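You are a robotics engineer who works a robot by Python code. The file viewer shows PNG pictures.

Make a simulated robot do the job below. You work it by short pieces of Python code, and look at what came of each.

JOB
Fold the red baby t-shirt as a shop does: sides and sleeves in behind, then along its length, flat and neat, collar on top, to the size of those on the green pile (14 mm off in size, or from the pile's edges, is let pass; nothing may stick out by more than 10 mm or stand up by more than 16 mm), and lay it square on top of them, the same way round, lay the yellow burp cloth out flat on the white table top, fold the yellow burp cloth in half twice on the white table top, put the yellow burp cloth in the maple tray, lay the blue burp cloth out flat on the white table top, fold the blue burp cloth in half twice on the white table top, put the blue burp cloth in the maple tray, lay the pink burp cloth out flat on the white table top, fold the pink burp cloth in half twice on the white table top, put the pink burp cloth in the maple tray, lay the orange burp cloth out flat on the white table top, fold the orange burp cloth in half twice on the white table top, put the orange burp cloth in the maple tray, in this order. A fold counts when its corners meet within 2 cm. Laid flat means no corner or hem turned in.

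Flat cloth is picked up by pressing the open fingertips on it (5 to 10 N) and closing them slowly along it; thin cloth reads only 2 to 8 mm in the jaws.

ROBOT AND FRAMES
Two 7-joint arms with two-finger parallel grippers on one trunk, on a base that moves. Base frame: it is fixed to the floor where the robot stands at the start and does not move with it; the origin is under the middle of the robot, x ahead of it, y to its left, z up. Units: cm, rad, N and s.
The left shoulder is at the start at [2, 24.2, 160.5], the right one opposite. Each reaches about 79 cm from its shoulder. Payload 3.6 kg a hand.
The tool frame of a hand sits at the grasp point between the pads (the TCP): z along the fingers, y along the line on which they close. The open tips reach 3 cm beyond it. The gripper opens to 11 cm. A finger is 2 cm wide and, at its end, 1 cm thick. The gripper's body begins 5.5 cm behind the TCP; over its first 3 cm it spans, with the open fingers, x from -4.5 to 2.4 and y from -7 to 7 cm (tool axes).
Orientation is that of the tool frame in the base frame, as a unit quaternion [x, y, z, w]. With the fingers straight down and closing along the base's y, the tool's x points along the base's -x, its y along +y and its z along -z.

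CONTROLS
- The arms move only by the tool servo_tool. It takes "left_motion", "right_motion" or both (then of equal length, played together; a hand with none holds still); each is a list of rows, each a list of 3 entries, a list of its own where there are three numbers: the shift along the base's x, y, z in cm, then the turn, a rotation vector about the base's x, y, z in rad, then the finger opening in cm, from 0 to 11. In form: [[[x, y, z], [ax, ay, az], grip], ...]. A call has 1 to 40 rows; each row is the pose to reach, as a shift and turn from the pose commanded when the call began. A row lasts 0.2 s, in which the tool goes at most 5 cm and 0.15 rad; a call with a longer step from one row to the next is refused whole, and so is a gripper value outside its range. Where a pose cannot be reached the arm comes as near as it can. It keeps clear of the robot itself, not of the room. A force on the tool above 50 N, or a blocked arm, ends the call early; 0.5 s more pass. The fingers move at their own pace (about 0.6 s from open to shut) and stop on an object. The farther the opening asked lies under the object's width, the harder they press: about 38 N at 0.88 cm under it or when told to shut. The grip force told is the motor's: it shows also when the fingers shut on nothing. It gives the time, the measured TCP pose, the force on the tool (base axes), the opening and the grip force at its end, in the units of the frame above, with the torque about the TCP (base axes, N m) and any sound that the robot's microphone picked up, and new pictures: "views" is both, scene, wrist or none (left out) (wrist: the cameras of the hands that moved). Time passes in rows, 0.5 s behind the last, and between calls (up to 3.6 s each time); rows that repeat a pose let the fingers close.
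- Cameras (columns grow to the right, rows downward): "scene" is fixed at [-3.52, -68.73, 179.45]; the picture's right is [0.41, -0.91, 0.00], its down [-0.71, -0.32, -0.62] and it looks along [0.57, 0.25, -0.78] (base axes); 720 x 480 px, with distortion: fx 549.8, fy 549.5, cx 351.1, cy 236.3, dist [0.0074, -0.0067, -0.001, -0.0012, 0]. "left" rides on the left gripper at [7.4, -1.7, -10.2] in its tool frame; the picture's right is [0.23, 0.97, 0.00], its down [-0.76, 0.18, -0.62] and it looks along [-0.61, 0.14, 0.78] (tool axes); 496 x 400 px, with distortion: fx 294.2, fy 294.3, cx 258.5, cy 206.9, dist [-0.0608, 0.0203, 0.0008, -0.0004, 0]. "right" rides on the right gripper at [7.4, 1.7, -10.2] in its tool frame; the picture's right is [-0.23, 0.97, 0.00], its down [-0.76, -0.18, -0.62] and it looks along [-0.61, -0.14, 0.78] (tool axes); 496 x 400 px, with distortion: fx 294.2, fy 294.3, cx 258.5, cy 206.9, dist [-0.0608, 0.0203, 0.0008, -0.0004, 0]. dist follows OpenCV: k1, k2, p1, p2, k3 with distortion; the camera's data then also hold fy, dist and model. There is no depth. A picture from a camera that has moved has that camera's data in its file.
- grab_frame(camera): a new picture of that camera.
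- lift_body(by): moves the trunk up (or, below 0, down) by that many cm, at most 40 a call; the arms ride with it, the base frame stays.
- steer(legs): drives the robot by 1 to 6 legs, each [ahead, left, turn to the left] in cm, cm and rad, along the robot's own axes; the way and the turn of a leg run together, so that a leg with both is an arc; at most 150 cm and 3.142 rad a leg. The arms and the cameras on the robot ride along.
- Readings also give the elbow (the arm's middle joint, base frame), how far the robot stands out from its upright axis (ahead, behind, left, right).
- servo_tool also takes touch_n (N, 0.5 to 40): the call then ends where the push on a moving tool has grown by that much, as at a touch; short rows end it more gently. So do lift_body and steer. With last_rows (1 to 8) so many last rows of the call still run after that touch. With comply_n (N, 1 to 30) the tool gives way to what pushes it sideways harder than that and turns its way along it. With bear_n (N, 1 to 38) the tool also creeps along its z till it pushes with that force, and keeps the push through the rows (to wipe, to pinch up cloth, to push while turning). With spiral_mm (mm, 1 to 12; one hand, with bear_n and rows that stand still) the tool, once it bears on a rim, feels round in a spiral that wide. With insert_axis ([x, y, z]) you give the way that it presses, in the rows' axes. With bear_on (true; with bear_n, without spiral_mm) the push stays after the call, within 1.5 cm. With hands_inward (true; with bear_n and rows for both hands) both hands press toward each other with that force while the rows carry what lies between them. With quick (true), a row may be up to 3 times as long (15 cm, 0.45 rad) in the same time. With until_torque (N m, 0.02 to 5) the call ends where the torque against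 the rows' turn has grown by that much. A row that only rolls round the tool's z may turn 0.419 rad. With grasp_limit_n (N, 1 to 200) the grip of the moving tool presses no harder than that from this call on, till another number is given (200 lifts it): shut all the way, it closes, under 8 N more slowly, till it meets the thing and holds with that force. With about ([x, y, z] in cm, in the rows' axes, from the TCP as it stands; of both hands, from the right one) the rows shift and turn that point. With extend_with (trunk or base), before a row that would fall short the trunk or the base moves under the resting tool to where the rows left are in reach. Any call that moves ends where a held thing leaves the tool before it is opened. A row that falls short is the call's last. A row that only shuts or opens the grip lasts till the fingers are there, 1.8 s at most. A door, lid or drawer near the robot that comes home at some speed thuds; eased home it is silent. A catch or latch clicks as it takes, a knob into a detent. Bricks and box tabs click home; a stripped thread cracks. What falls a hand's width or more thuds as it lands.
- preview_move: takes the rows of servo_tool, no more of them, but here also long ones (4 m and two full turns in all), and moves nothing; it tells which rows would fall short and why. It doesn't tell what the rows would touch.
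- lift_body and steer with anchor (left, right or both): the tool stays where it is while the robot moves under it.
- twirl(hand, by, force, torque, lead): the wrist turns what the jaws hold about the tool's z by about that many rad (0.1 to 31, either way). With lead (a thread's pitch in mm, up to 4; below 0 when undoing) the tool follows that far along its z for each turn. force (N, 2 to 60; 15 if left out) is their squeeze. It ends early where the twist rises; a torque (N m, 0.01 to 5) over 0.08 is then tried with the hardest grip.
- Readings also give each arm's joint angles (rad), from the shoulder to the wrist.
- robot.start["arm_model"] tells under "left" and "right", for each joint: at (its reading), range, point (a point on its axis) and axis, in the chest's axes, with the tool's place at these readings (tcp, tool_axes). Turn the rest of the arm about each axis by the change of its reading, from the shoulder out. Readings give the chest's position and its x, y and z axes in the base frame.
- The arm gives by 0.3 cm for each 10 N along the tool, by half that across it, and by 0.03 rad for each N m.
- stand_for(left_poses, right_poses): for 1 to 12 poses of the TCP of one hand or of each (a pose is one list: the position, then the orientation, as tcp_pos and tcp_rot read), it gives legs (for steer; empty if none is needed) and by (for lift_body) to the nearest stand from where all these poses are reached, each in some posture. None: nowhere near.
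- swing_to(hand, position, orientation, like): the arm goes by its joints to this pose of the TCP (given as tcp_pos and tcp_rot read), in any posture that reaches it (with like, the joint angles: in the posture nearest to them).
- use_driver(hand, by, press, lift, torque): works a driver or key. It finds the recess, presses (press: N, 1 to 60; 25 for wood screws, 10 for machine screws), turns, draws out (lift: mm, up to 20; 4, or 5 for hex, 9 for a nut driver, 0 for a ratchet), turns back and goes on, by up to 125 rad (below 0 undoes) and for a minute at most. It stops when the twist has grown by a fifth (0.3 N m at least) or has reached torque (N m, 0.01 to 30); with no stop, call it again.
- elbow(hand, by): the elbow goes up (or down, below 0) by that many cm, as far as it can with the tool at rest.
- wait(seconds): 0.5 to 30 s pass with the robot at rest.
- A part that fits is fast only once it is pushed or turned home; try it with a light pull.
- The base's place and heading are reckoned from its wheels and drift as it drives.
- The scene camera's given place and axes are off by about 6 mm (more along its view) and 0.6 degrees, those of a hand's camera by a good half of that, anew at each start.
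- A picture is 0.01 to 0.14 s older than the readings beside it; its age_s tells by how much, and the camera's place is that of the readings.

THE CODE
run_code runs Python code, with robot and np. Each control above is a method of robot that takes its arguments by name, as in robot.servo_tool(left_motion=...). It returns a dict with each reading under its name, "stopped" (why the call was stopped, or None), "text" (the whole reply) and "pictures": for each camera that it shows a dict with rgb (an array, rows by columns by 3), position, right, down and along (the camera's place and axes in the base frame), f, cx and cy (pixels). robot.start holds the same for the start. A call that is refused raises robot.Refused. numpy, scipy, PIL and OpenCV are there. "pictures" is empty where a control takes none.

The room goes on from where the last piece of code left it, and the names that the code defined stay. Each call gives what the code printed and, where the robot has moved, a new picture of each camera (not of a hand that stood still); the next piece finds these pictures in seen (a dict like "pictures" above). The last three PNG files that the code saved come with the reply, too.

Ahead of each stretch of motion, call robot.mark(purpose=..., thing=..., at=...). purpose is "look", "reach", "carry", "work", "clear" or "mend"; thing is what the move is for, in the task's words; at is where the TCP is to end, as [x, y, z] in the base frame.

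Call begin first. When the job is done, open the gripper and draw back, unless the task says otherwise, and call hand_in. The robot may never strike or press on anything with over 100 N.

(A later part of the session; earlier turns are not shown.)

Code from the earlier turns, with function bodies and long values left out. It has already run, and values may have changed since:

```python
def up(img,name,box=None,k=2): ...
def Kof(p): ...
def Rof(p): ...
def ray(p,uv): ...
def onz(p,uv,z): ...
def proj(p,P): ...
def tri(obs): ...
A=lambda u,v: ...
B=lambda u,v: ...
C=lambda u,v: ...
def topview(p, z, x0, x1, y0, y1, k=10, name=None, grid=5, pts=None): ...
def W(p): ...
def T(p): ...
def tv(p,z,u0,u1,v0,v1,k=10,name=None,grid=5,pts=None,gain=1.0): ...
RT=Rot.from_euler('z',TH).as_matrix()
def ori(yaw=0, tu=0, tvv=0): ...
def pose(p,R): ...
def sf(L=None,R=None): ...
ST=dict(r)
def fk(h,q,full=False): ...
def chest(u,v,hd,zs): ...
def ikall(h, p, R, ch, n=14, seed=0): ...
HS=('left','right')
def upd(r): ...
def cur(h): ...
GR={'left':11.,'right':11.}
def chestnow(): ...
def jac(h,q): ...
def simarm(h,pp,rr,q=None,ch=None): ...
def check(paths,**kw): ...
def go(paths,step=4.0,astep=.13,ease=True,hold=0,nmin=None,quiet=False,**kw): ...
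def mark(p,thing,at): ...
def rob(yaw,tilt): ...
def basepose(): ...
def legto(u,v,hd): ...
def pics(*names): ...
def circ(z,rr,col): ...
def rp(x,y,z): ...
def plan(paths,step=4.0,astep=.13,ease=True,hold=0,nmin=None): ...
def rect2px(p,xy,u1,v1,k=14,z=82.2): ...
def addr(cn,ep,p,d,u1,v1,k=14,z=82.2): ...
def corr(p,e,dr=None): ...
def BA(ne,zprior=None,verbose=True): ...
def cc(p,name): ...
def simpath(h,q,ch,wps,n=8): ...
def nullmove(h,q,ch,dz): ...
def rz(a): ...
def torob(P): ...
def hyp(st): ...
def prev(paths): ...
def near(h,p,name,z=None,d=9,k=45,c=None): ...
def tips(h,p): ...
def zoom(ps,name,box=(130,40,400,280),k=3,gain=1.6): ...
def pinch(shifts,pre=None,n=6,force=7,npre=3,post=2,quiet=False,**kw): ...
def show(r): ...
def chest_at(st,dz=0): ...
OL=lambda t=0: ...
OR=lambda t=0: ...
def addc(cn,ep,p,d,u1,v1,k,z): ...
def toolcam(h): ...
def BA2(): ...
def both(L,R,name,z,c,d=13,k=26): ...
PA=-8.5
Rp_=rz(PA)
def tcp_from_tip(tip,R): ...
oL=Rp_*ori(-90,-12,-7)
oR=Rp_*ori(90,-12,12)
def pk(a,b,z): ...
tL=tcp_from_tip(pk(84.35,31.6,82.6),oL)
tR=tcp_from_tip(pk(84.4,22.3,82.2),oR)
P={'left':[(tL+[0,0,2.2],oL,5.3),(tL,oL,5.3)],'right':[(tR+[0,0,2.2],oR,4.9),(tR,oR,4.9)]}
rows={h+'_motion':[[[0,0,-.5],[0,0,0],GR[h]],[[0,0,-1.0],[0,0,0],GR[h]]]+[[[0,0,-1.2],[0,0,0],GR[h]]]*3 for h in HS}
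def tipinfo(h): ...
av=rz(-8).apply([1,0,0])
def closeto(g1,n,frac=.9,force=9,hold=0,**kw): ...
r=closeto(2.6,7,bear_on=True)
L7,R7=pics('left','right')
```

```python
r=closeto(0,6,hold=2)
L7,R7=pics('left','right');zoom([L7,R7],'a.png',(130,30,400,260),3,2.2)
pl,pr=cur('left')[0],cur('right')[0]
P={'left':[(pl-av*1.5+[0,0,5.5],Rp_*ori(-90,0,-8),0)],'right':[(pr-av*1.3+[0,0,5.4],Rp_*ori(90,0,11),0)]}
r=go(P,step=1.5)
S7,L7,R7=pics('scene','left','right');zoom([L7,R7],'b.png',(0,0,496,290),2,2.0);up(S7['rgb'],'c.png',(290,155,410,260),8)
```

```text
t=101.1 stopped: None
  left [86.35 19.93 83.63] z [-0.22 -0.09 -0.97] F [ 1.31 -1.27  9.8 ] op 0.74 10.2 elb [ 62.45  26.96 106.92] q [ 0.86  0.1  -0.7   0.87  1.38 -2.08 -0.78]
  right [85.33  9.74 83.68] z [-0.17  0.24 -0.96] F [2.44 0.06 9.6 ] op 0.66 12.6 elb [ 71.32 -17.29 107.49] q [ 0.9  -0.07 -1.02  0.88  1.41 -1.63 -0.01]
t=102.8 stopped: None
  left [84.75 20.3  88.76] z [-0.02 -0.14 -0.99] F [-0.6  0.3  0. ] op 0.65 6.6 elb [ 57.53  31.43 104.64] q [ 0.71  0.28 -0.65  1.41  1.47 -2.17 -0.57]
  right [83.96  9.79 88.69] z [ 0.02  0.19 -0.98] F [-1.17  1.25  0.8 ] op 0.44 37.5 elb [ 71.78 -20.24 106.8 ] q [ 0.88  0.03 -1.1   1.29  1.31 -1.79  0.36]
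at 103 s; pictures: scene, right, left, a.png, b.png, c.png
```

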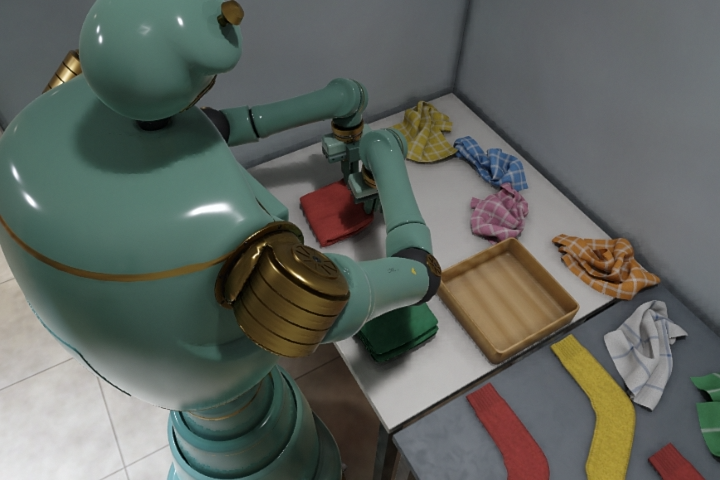

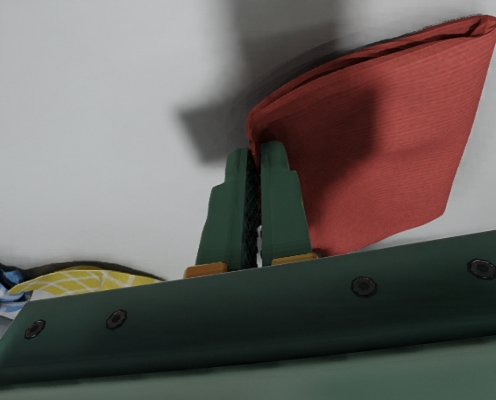

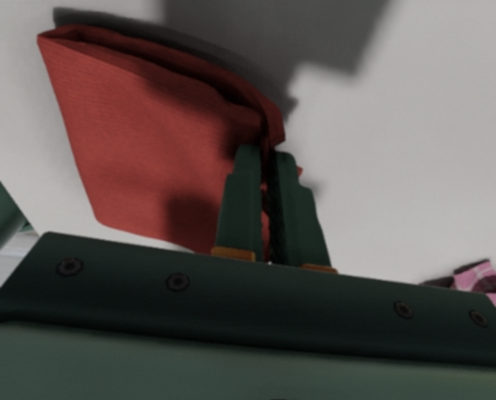

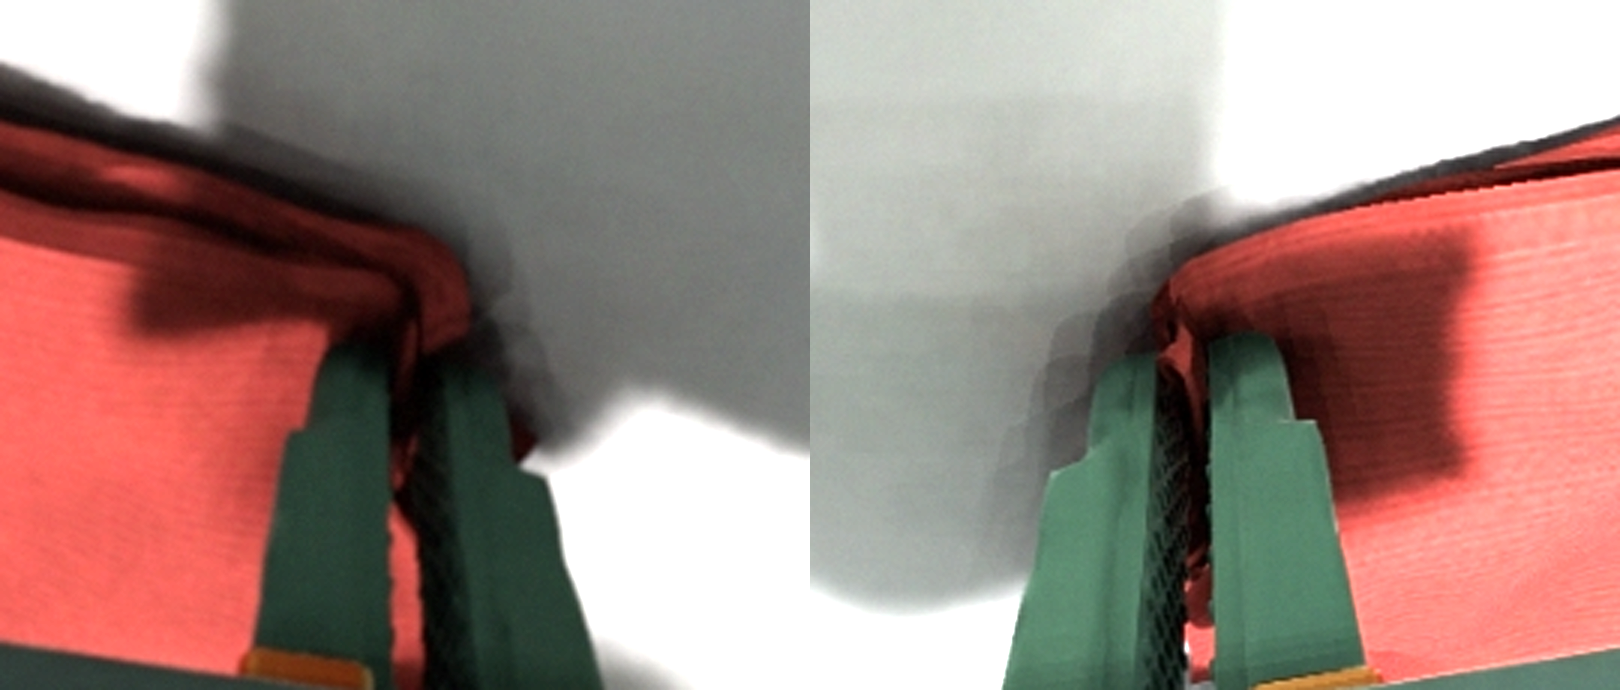

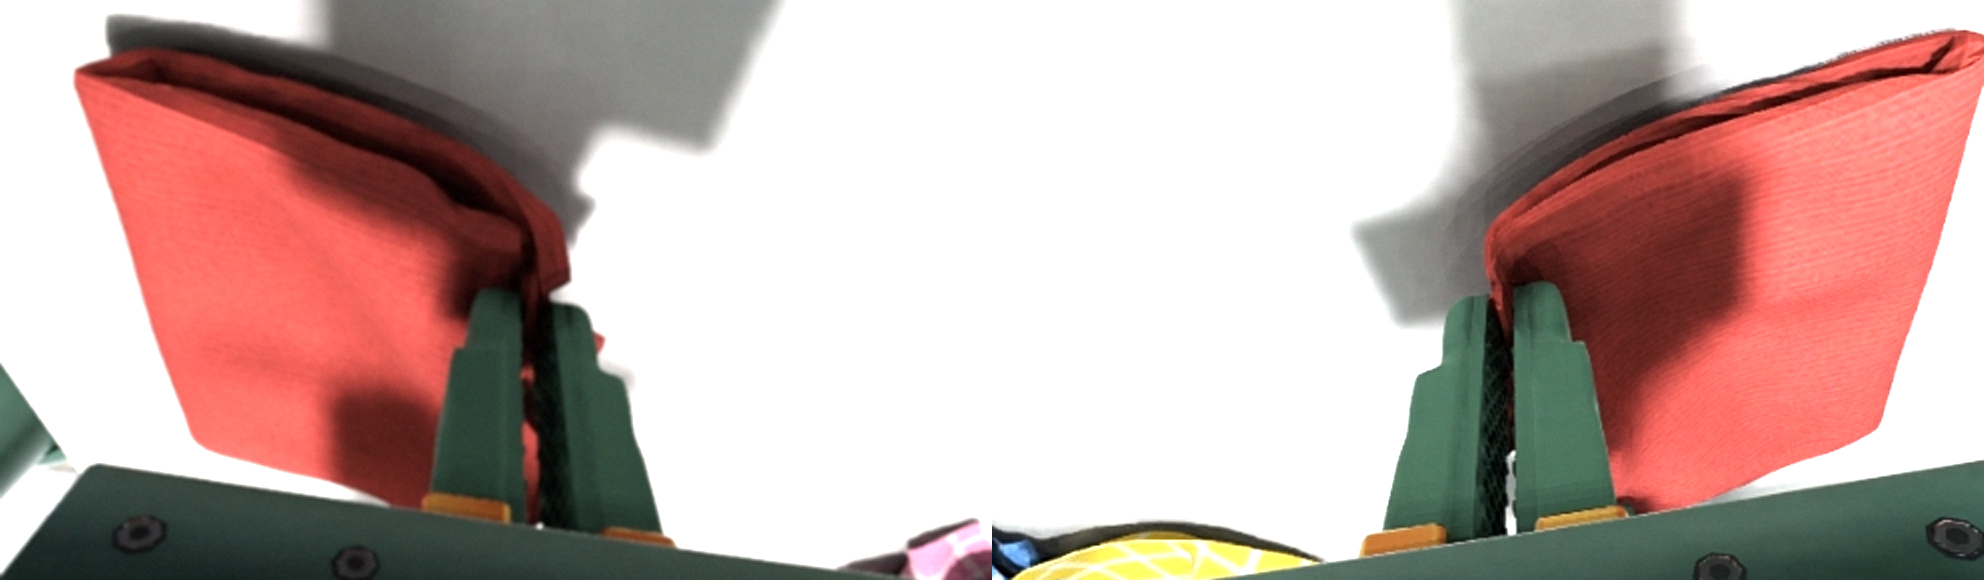

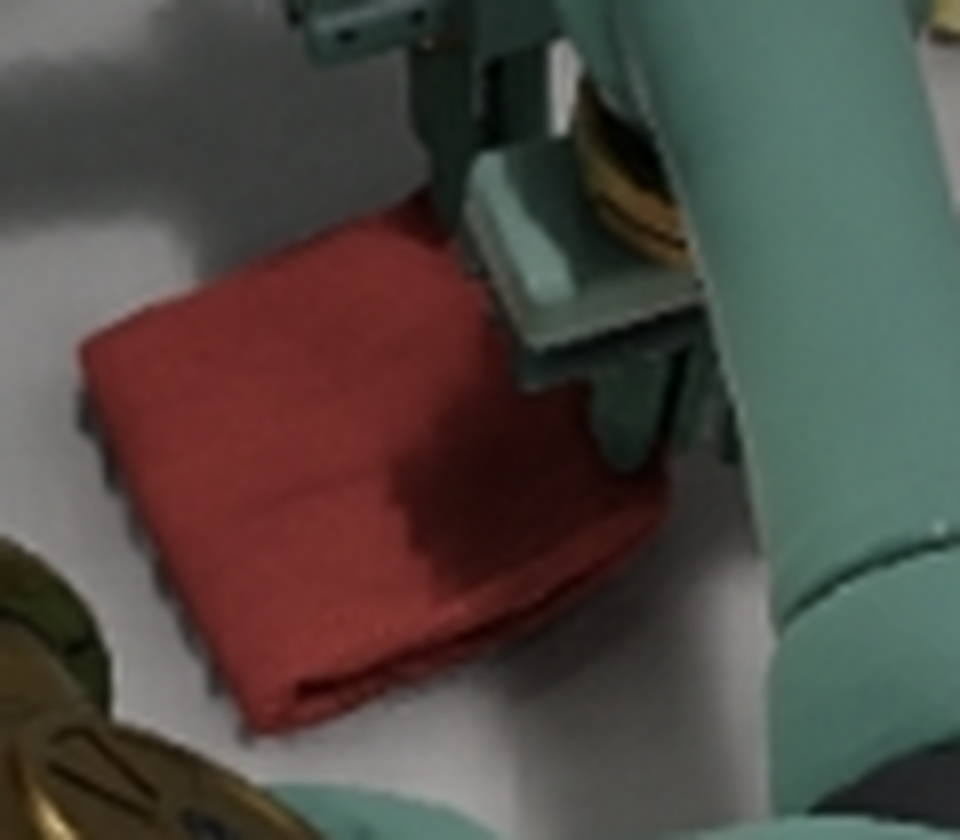

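```python
r=upd(robot.lift_body(by=19));show(r);print(chestnow())
S7,L7,R7=pics('scene','left','right');zoom([L7,R7],'b.png',(0,0,496,290),2,2.0)
```

```text
t=105.8 stopped: None
  left [ 84.65  20.22 107.68] z [-0.02 -0.13 -0.99] F [1.02 0.13 0.  ] op 0.66 7.0 elb [ 58.04  33.38 127.28] q [ 0.83  0.35 -0.92  1.26  1.56 -1.92 -0.65]
  right [ 84.05   9.88 107.48] z [ 0.03  0.19 -0.98] F [0.55 0.78 0.4 ] op 0.44 38.2 elb [ 69.57 -19.28 126.52] q [ 0.84 -0.02 -1.06  1.15  1.28 -1.75  0.26]
(array([ 40.03,  -3.78, 146.53]), array([[ 0.98, -0.2 ,  0.01],
       [ 0.2 ,  0.98,  0.  ],
       [-0.01, -0.  ,  1.  ]]))
at 106 s; pictures: scene, right, left, b.png
```

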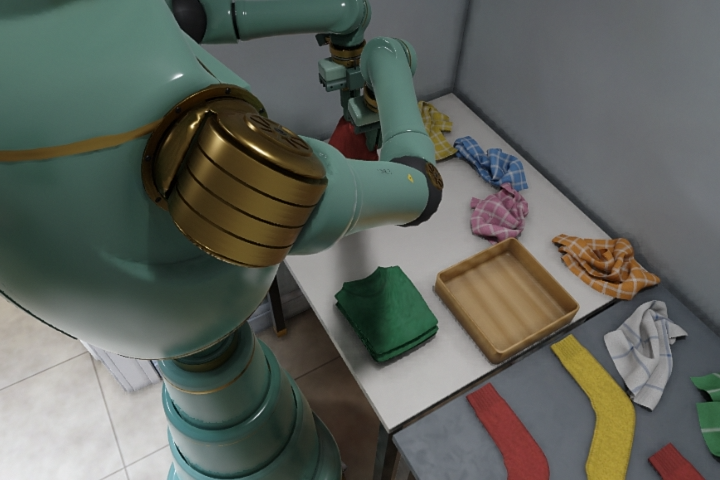

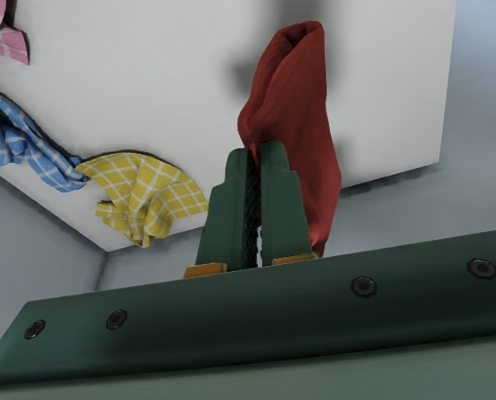

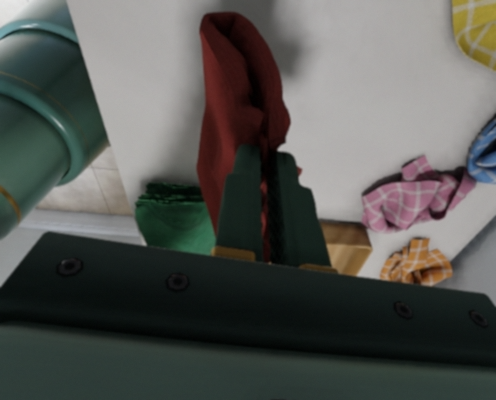

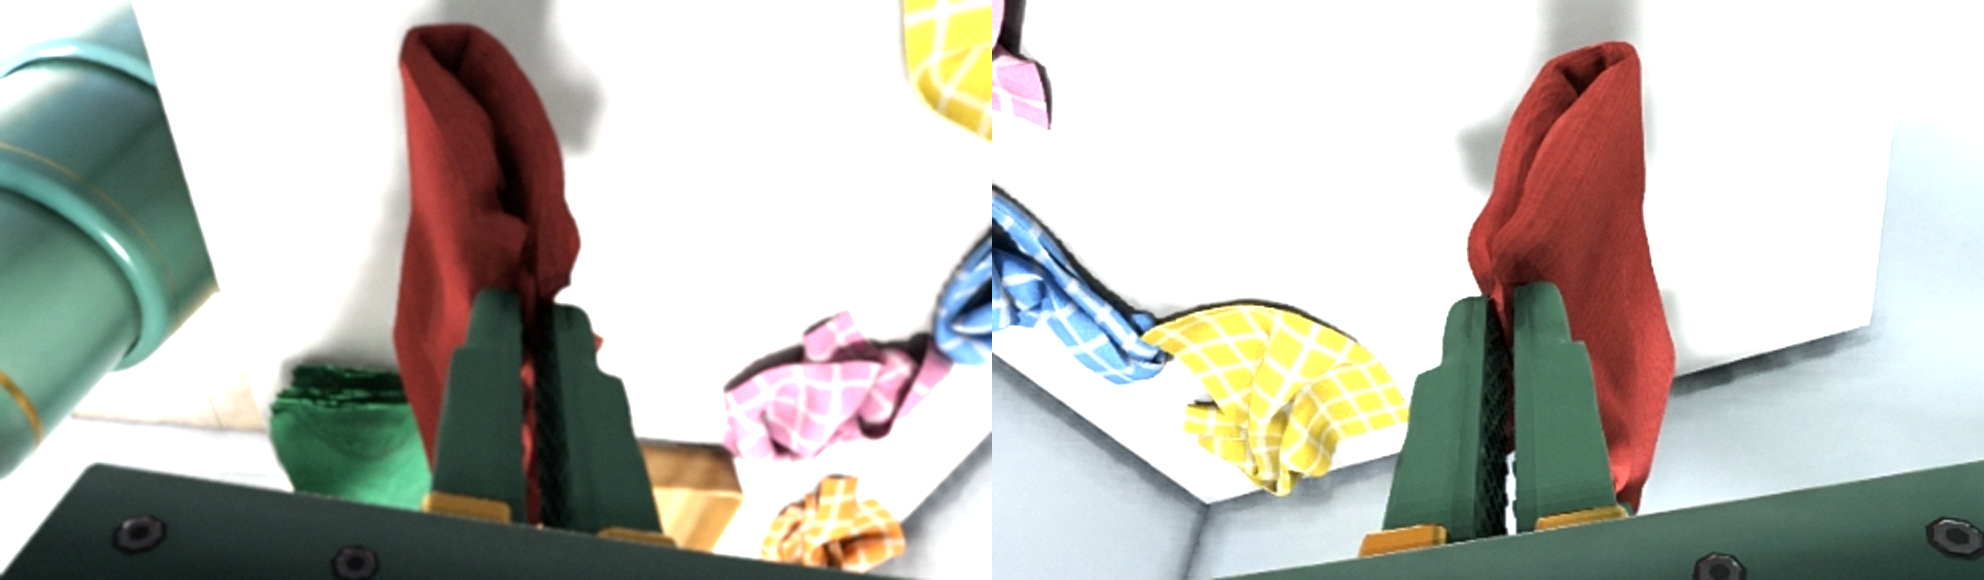

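```python
r=upd(robot.steer(legs=[legto(42,2,-32)]));show(r);print(basepose())
S7,L7,R7=pics('scene','left','right')
def tipof(h):
    p,R,g=cur(h);return p+3*T(R.apply([0,0,1]))
def pair(c,ang,half,tl=9,tr=11,pitch=0):
    # c: midpoint of the fingertips; ang: direction (deg) the underside/front faces when hanging; returns TCP waypoints
    Rz_=rz(ang);oL=Rz_*ori(-90,pitch,-tl);oR=Rz_*ori(90,pitch,tr);lat=Rz_.apply([0,1,0]);c=np.array(c,float)
    return (tcp_from_tip(c+lat*half,oL),oL,None),(tcp_from_tip(c-lat*half,oR),oR,None)
def pairpath(lst,half,**kw):
    w=[pair(a[0],a[1],half,pitch=(a[2] if len(a)>2 else 0),**kw) for a in lst];return {'left':[a[0] for a in w],'right':[a[1] for a in w]}
tl_,tr_=tipof('left'),tipof('right');half=np.linalg.norm(tl_-tr_)/2;mid=(tl_+tr_)/2
ang0=np.degrees(np.arctan2(*(tl_-tr_)[[1,0]]))-90;print(mid,half,ang0)
P=pairpath([([80,-17.5,103.5],(ang0-90)/2),([73.5,-20.5,101.5],-90),([73.5,-18,96.5],-90,-10),([73.5,-8,88],-90,0)],half)
check(P,step=2.5,astep=.1)
```

```text
t=108.2 stopped: None
  left [ 91.37 -10.91 107.72] z [-0.11 -0.08 -0.99] F [-0.62  0.16 -0.1 ] op 0.59 5.0 elb [ 80.96  16.67 127.26] q [ 0.83  0.35 -0.92  1.26  1.56 -1.92 -0.65]
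  right [ 83.76 -18.03 107.77] z [ 0.15  0.11 -0.98] F [0.76 0.31 0.6 ] op 0.45 38.0 elb [ 53.3  -29.23 126.62] q [ 0.84 -0.02 -1.06  1.15  1.28 -1.75  0.26]
(array([41.94,  2.32]), np.float64(-31.388202943489464))
[ 87.63 -14.43 104.79] 4.733329435189167 -46.34708280091248
17 rows: every row is in reach
  left q_end [ 0.57  0.27 -1.14  1.15  1.26 -1.53 -1.38] elbow end [ 74.5   17.64 121.09] max v 17.6 min z 121.1 err 0.0
  right q_end [ 0.32  0.03 -1.24  1.32  0.62 -1.48  1.08] elbow end [ 41.28 -23.47 117.09] max v -23.5 min z 117.1 err 0.0
at 110 s; pictures: scene, right, left
```

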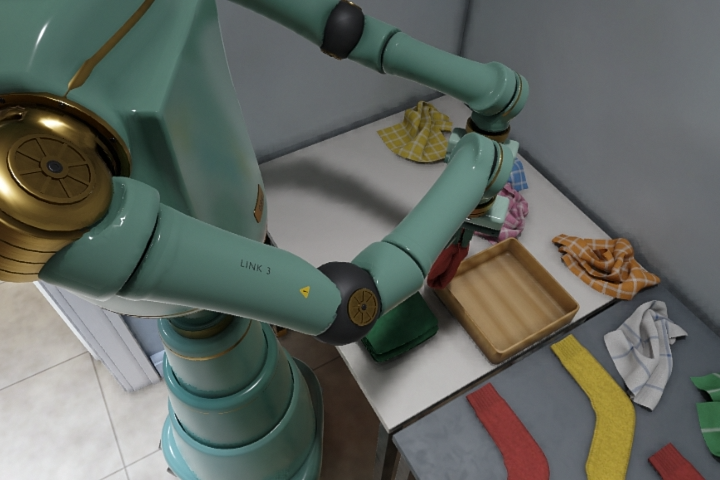

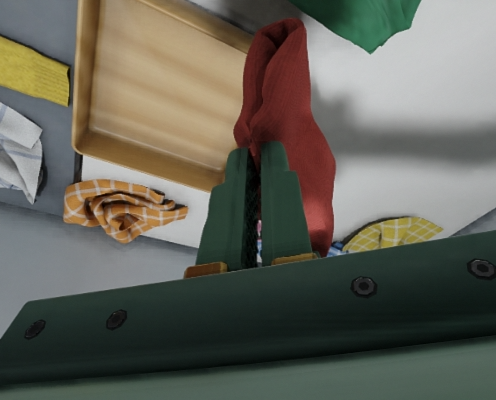

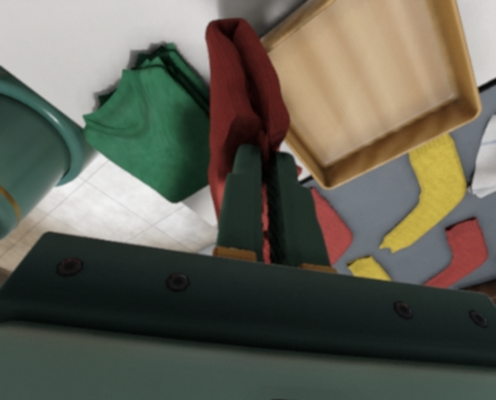

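```python
P=pairpath([([80,-17.5,103.8],(ang0-90)/2-3),([73.5,-20.5,101.5],-90)],half)
r=go(P,step=2.2,astep=.08)
S7,L7,R7=pics('scene','left','right')
both(L7,R7,'a.png',84.6,[73,-13],d=14,k=24);both(L7,R7,'b.png',87.5,[73,-13],d=14,k=24)
```

```text
t=112.7 stopped: None
  left [ 78.7  -20.44 104.34] z [-0.15 -0.   -0.99] F [-0.42  0.06 -0.2 ] op 0.4 38.1 elb [ 75.89   7.89 126.34] q [ 0.83  0.03 -1.09  1.1   1.48 -1.9  -1.09]
  right [ 68.17 -20.56 104.23] z [ 0.19 -0.   -0.98] F [-0.08 -0.06  1.1 ] op 0.44 37.9 elb [ 39.08 -34.36 120.2 ] q [ 0.47  0.36 -1.06  1.85  1.11 -1.93  1.18]
at 114 s; pictures: scene, right, left, a.png, b.png
```

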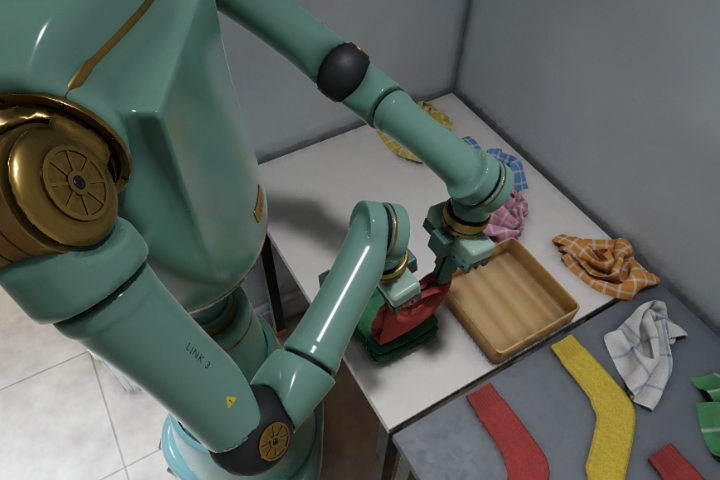

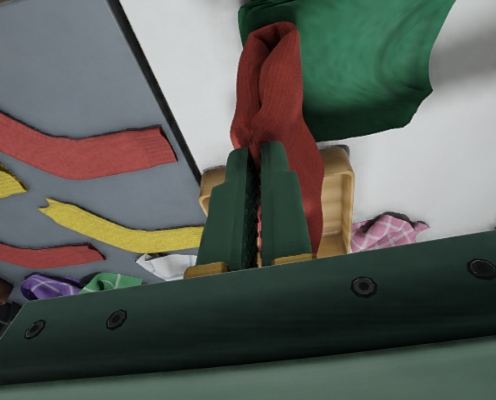

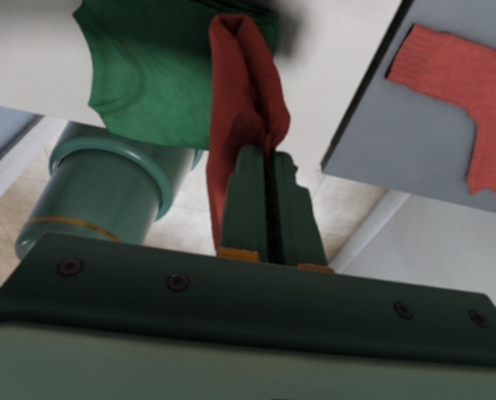

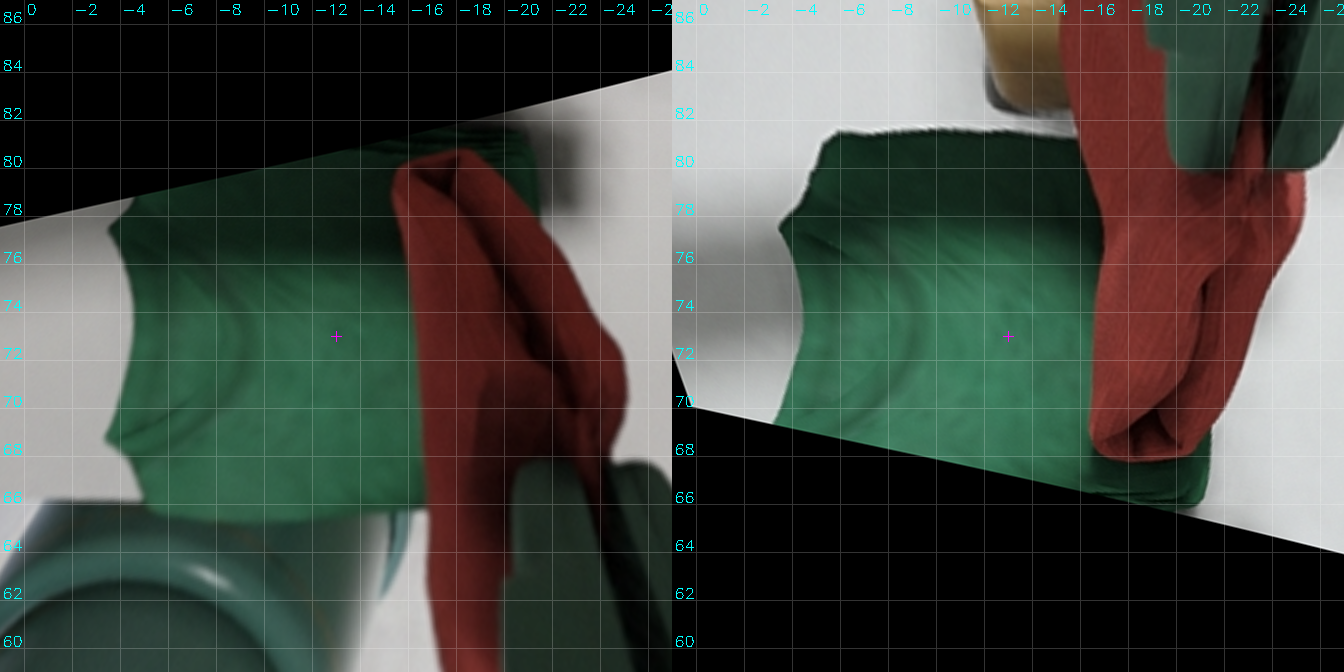

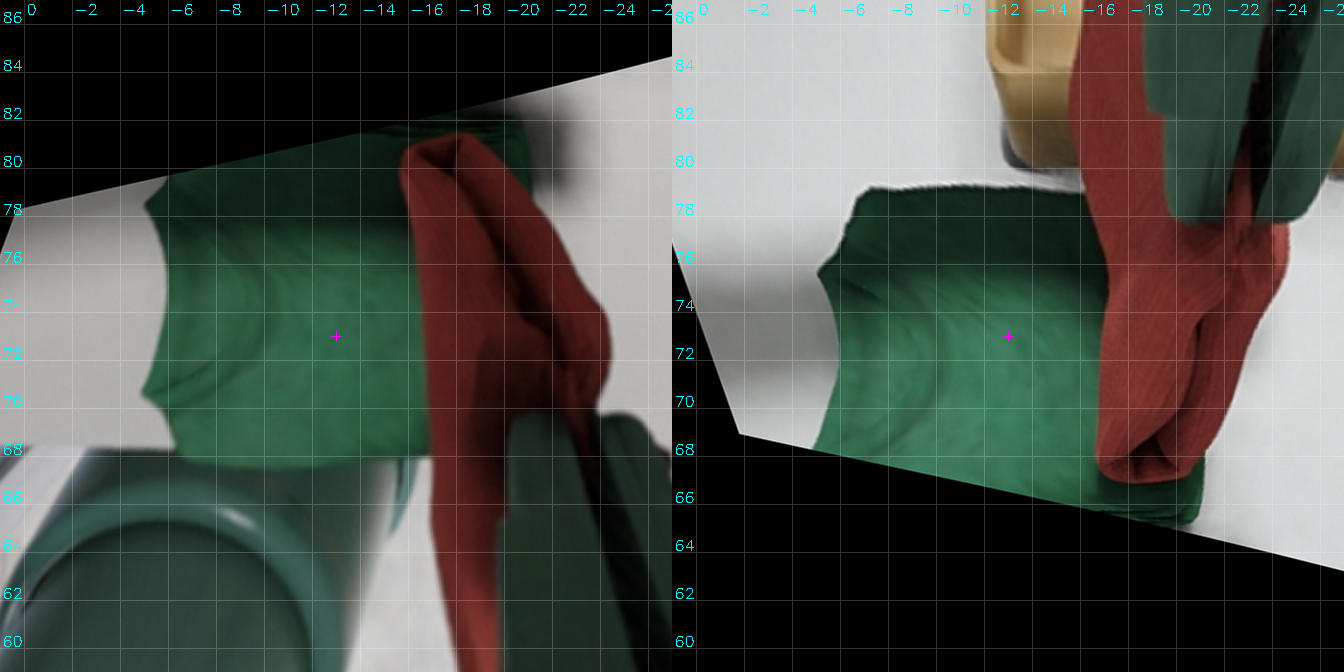

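```python
P=pairpath([([73.0,-20.5,100.2],-92,25)],half)
check(P,step=1.5,astep=.08)
r=go(P,step=1.5,astep=.08)
S7,L7,R7=pics('scene','left','right')
both(L7,R7,'a.png',85.5,[73,-15],d=14,k=24);zoom([L7,R7],'b.png',(0,0,496,290),2,1.8)
```

```text
8 rows: every row is in reach
  left q_end [ 0.59  0.25 -0.97  1.43  1.26 -1.42 -1.41] elbow end [ 75.07  16.66 121.69] max v 16.7 min z 121.7 err 0.0
  right q_end [ 0.44  0.17 -1.23  1.72  0.85 -2.33  1.51] elbow end [ 41.79 -28.82 118.49] max v -28.8 min z 118.5 err 0.0
t=116.2 stopped: None
  left [ 78.31 -19.45 102.97] z [-0.17 -0.41 -0.89] F [ 0.84 -0.13 -0.9 ] op 0.37 37.7 elb [ 74.9   16.58 121.91] q [ 0.59  0.25 -0.97  1.43  1.27 -1.42 -1.41]
  right [ 67.76 -18.9  102.93] z [ 0.17 -0.42 -0.89] F [-0.88 -0.65  0.4 ] op 0.44 37.9 elb [ 41.69 -28.5  118.08] q [ 0.42  0.15 -1.22  1.72  0.84 -2.34  1.51]
at 116 s; pictures: scene, right, left, a.png, b.png
```

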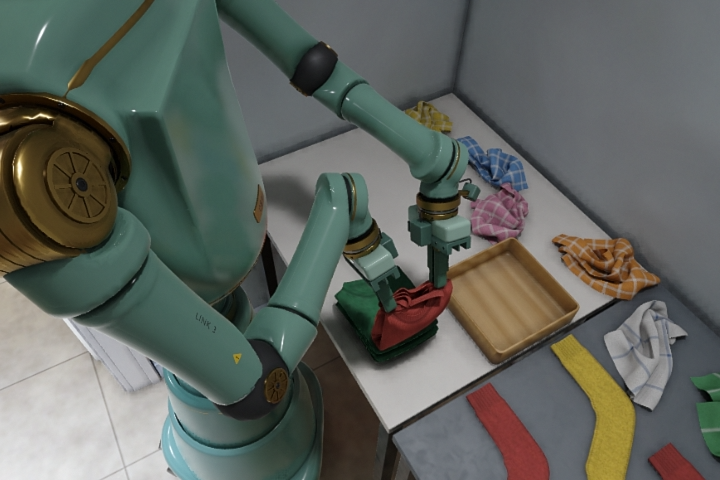

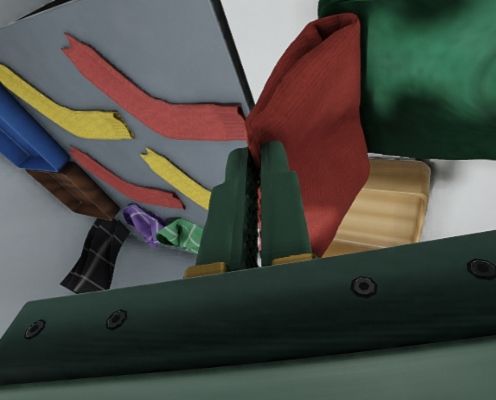

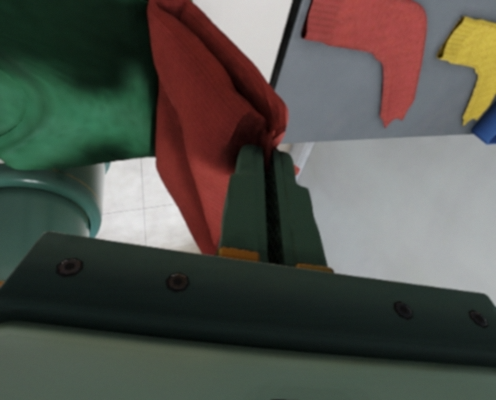

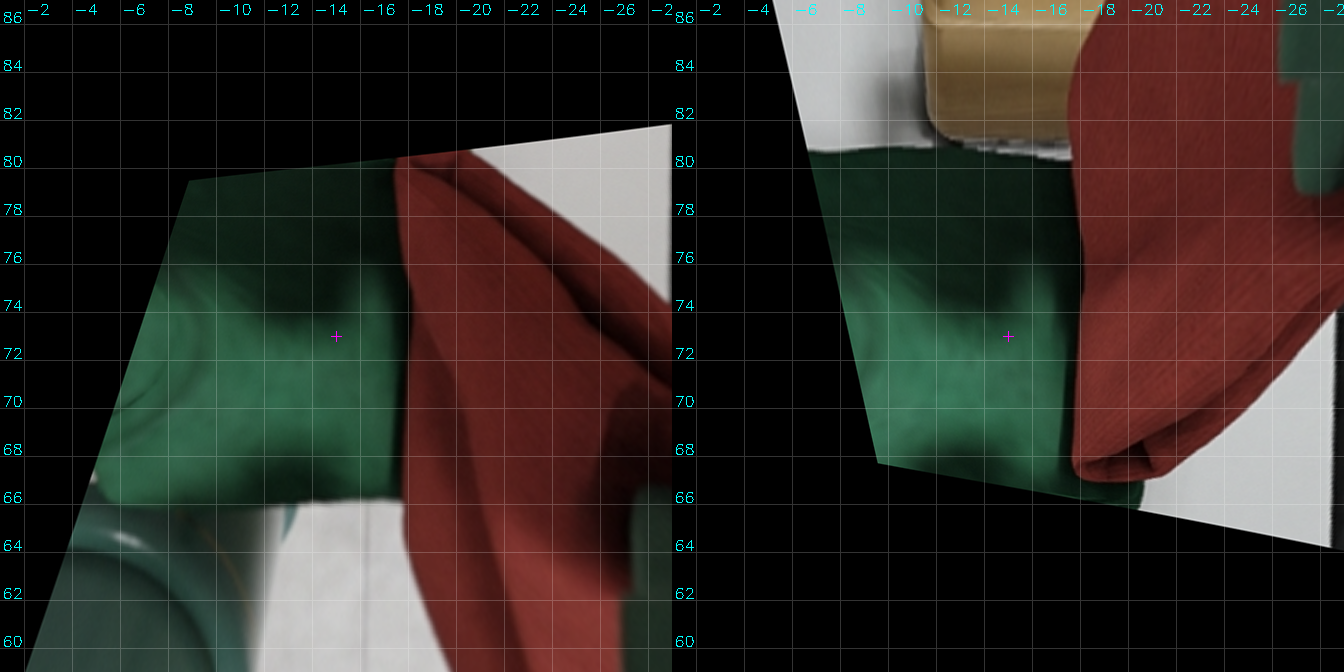

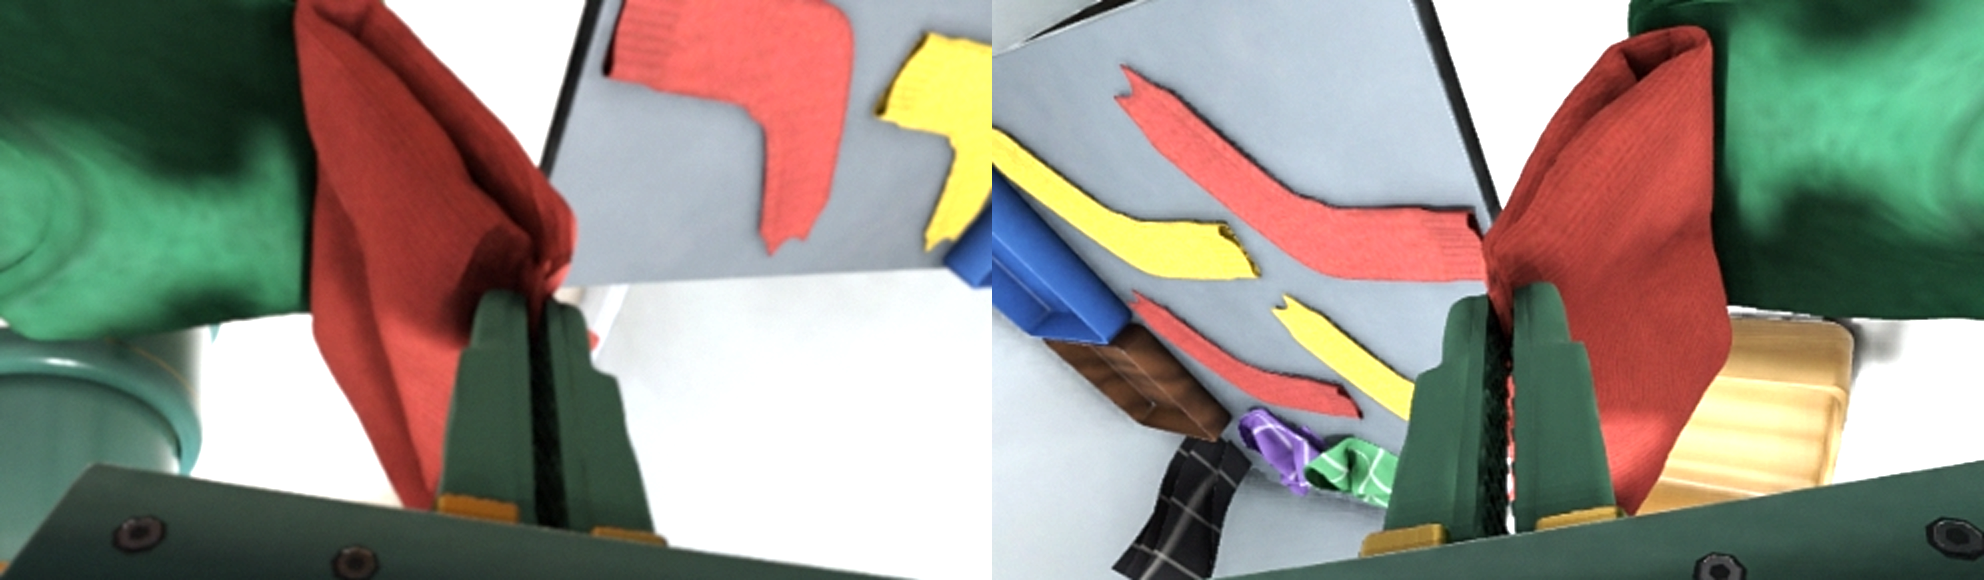

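```python
P=pairpath([([72.8,-22.7,99.6],-92,22),([72.8,-22.0,98.1],-92,22),([72.8,-17.8,96.4],-92,26),([72.9,-13.6,93.4],-92,30)],half)
check(P,step=1.2,astep=.08)
r=go(P,step=1.2,astep=.08)
S7,L7,R7=pics('scene','left','right')
both(L7,R7,'a.png',85.8,[73,-15],d=14,k=24);zoom([L7,R7],'b.png',(0,0,496,290),2,1.8);up(S7['rgb'],'c.png',(310,240,470,380),6)
```

```text
14 rows: every row is in reach
  left q_end [ 0.39  0.41 -0.93  1.44  1.22 -1.12 -1.7 ] elbow end [ 72.77  23.69 119.74] max v 23.7 min z 119.7 err 0.0
  right q_end [ 0.4  -0.05 -1.42  1.33  0.63 -2.13  1.57] elbow end [ 44.24 -22.09 118.09] max v -22.1 min z 118.0 err 0.0
t=119.7 stopped: None
  left [ 78.14 -12.24  96.23] z [-0.17 -0.49 -0.86] F [0.99 0.85 0.6 ] op 0.33 38.1 elb [ 73.01  24.03 119.99] q [ 0.4   0.41 -0.94  1.45  1.22 -1.12 -1.69]
  right [ 67.67 -12.08  95.97] z [ 0.17 -0.5  -0.85] F [ 0.18  0.26 -0.2 ] op 0.44 38.0 elb [ 44.19 -22.34 118.16] q [ 0.4  -0.05 -1.41  1.33  0.62 -2.12  1.56]
at 120 s; pictures: scene, right, left, a.png, b.png, c.png
```

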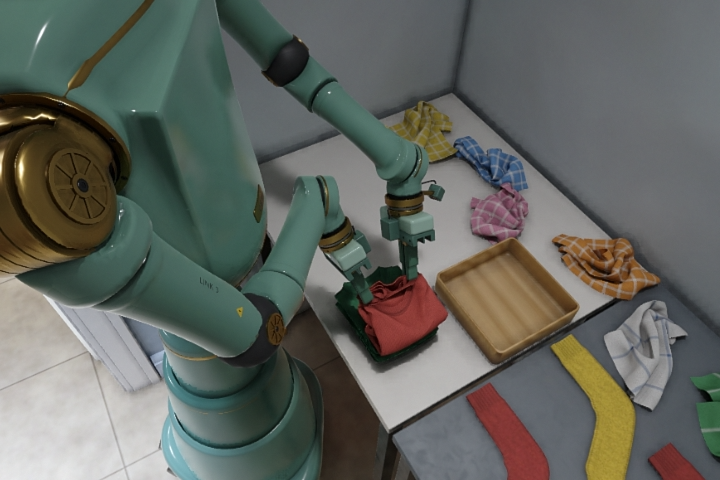

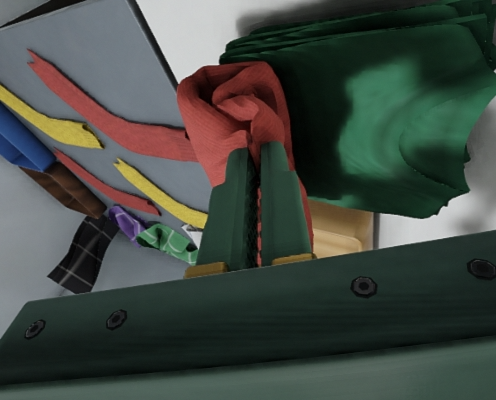

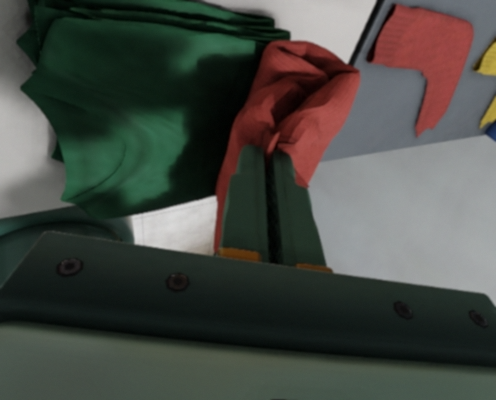

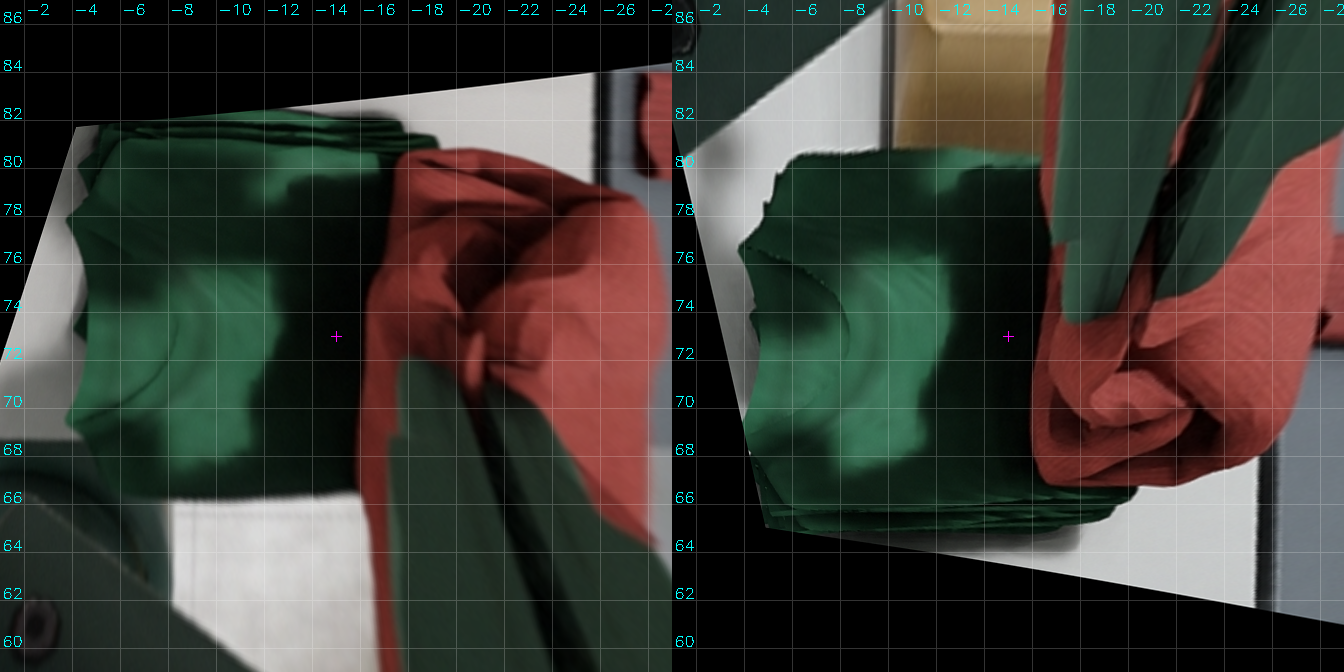

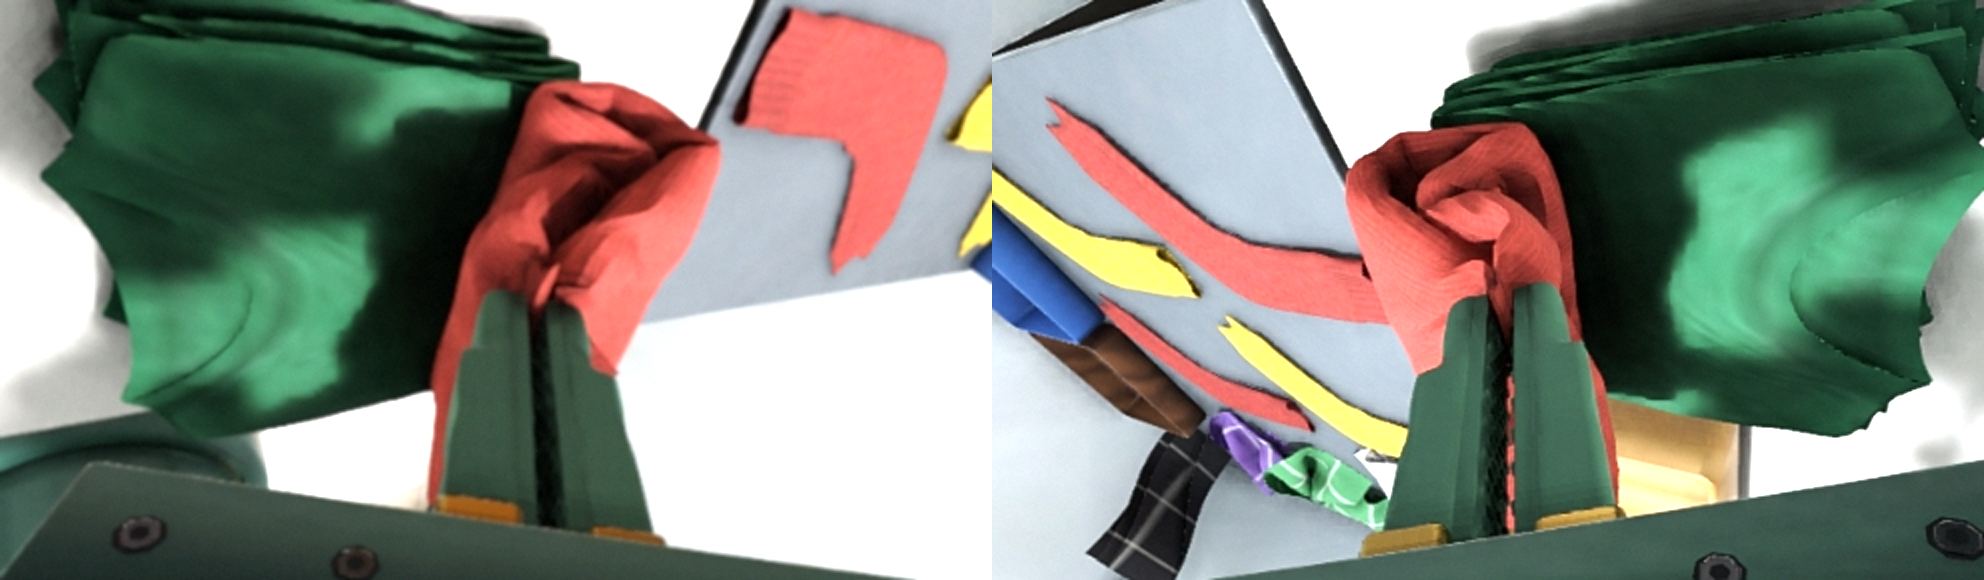

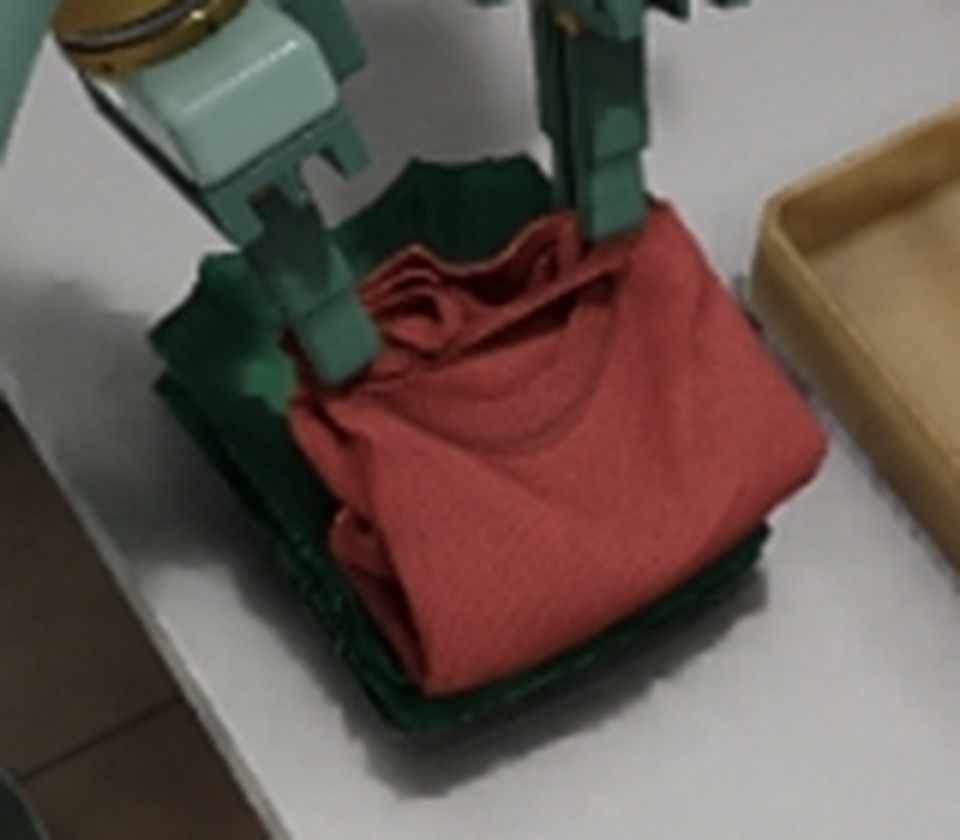

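```python
P=pairpath([([72.9,-10.8,92.3],-92,33),([72.9,-8.6,89.6],-92,36)],half)
check(P,step=1.0,astep=.08)
r=go(P,step=1.0,astep=.08)
S7,L7,R7=pics('scene','left','right')
zoom([L7,R7],'b.png',(0,0,496,290),2,1.8);up(S7['rgb'],'c.png',(310,240,470,380),6);tv(cc(S7,'scene'),86.3,60,88,-28,2,28,'a.png',grid=2,gain=1.4);
```

```text
9 rows: right hand would fall short: row 5, 6, 7, 8, 9 (row 5: the arm would meet the robot's body; short by 1.0 cm and 0.017 rad; no clear posture reaches the last pose from here; it does with the base 7.1 cm ahead and 7.1 to the left; it does with the tool turned by [0.419, -0.297, 0.087] rad about the base axes; with extend_with the robot looks for a place from which the rows are in reach)
  left q_end [ 0.27  0.5  -0.89  1.4   1.32 -0.86 -2.04] elbow end [ 71.08  28.1  119.5 ] max v 28.1 min z 119.5 err 0.0
  right q_end [ 0.38 -0.32 -1.55  0.85  0.51 -1.96  1.62] elbow end [ 46.84 -14.3  119.83] max v -14.3 min z 118.0 err 0.0
t=121.7 stopped: None
  > right hand out of reach, approached as far as the arm can: row 5 (row 5: the arm would meet the robot's body; short by 0.9 cm and 0.017 rad)
  left [78.11 -8.82 94.27] z [-0.16 -0.54 -0.82] F [ 0.36  0.02 -0.4 ] op 0.33 38.2 elb [ 71.75  26.95 119.92] q [ 0.31  0.49 -0.91  1.47  1.25 -0.97 -1.86]
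  right [67.59 -9.   94.9 ] z [ 0.16 -0.55 -0.82] F [-0.32  0.26  0.4 ] op 0.44 38.0 elb [ 48.16 -20.18 120.29] q [ 0.54 -0.17 -1.68  1.16  0.84 -2.13  1.78]
at 122 s; pictures: scene, right, left, b.png, c.png, a.png
```

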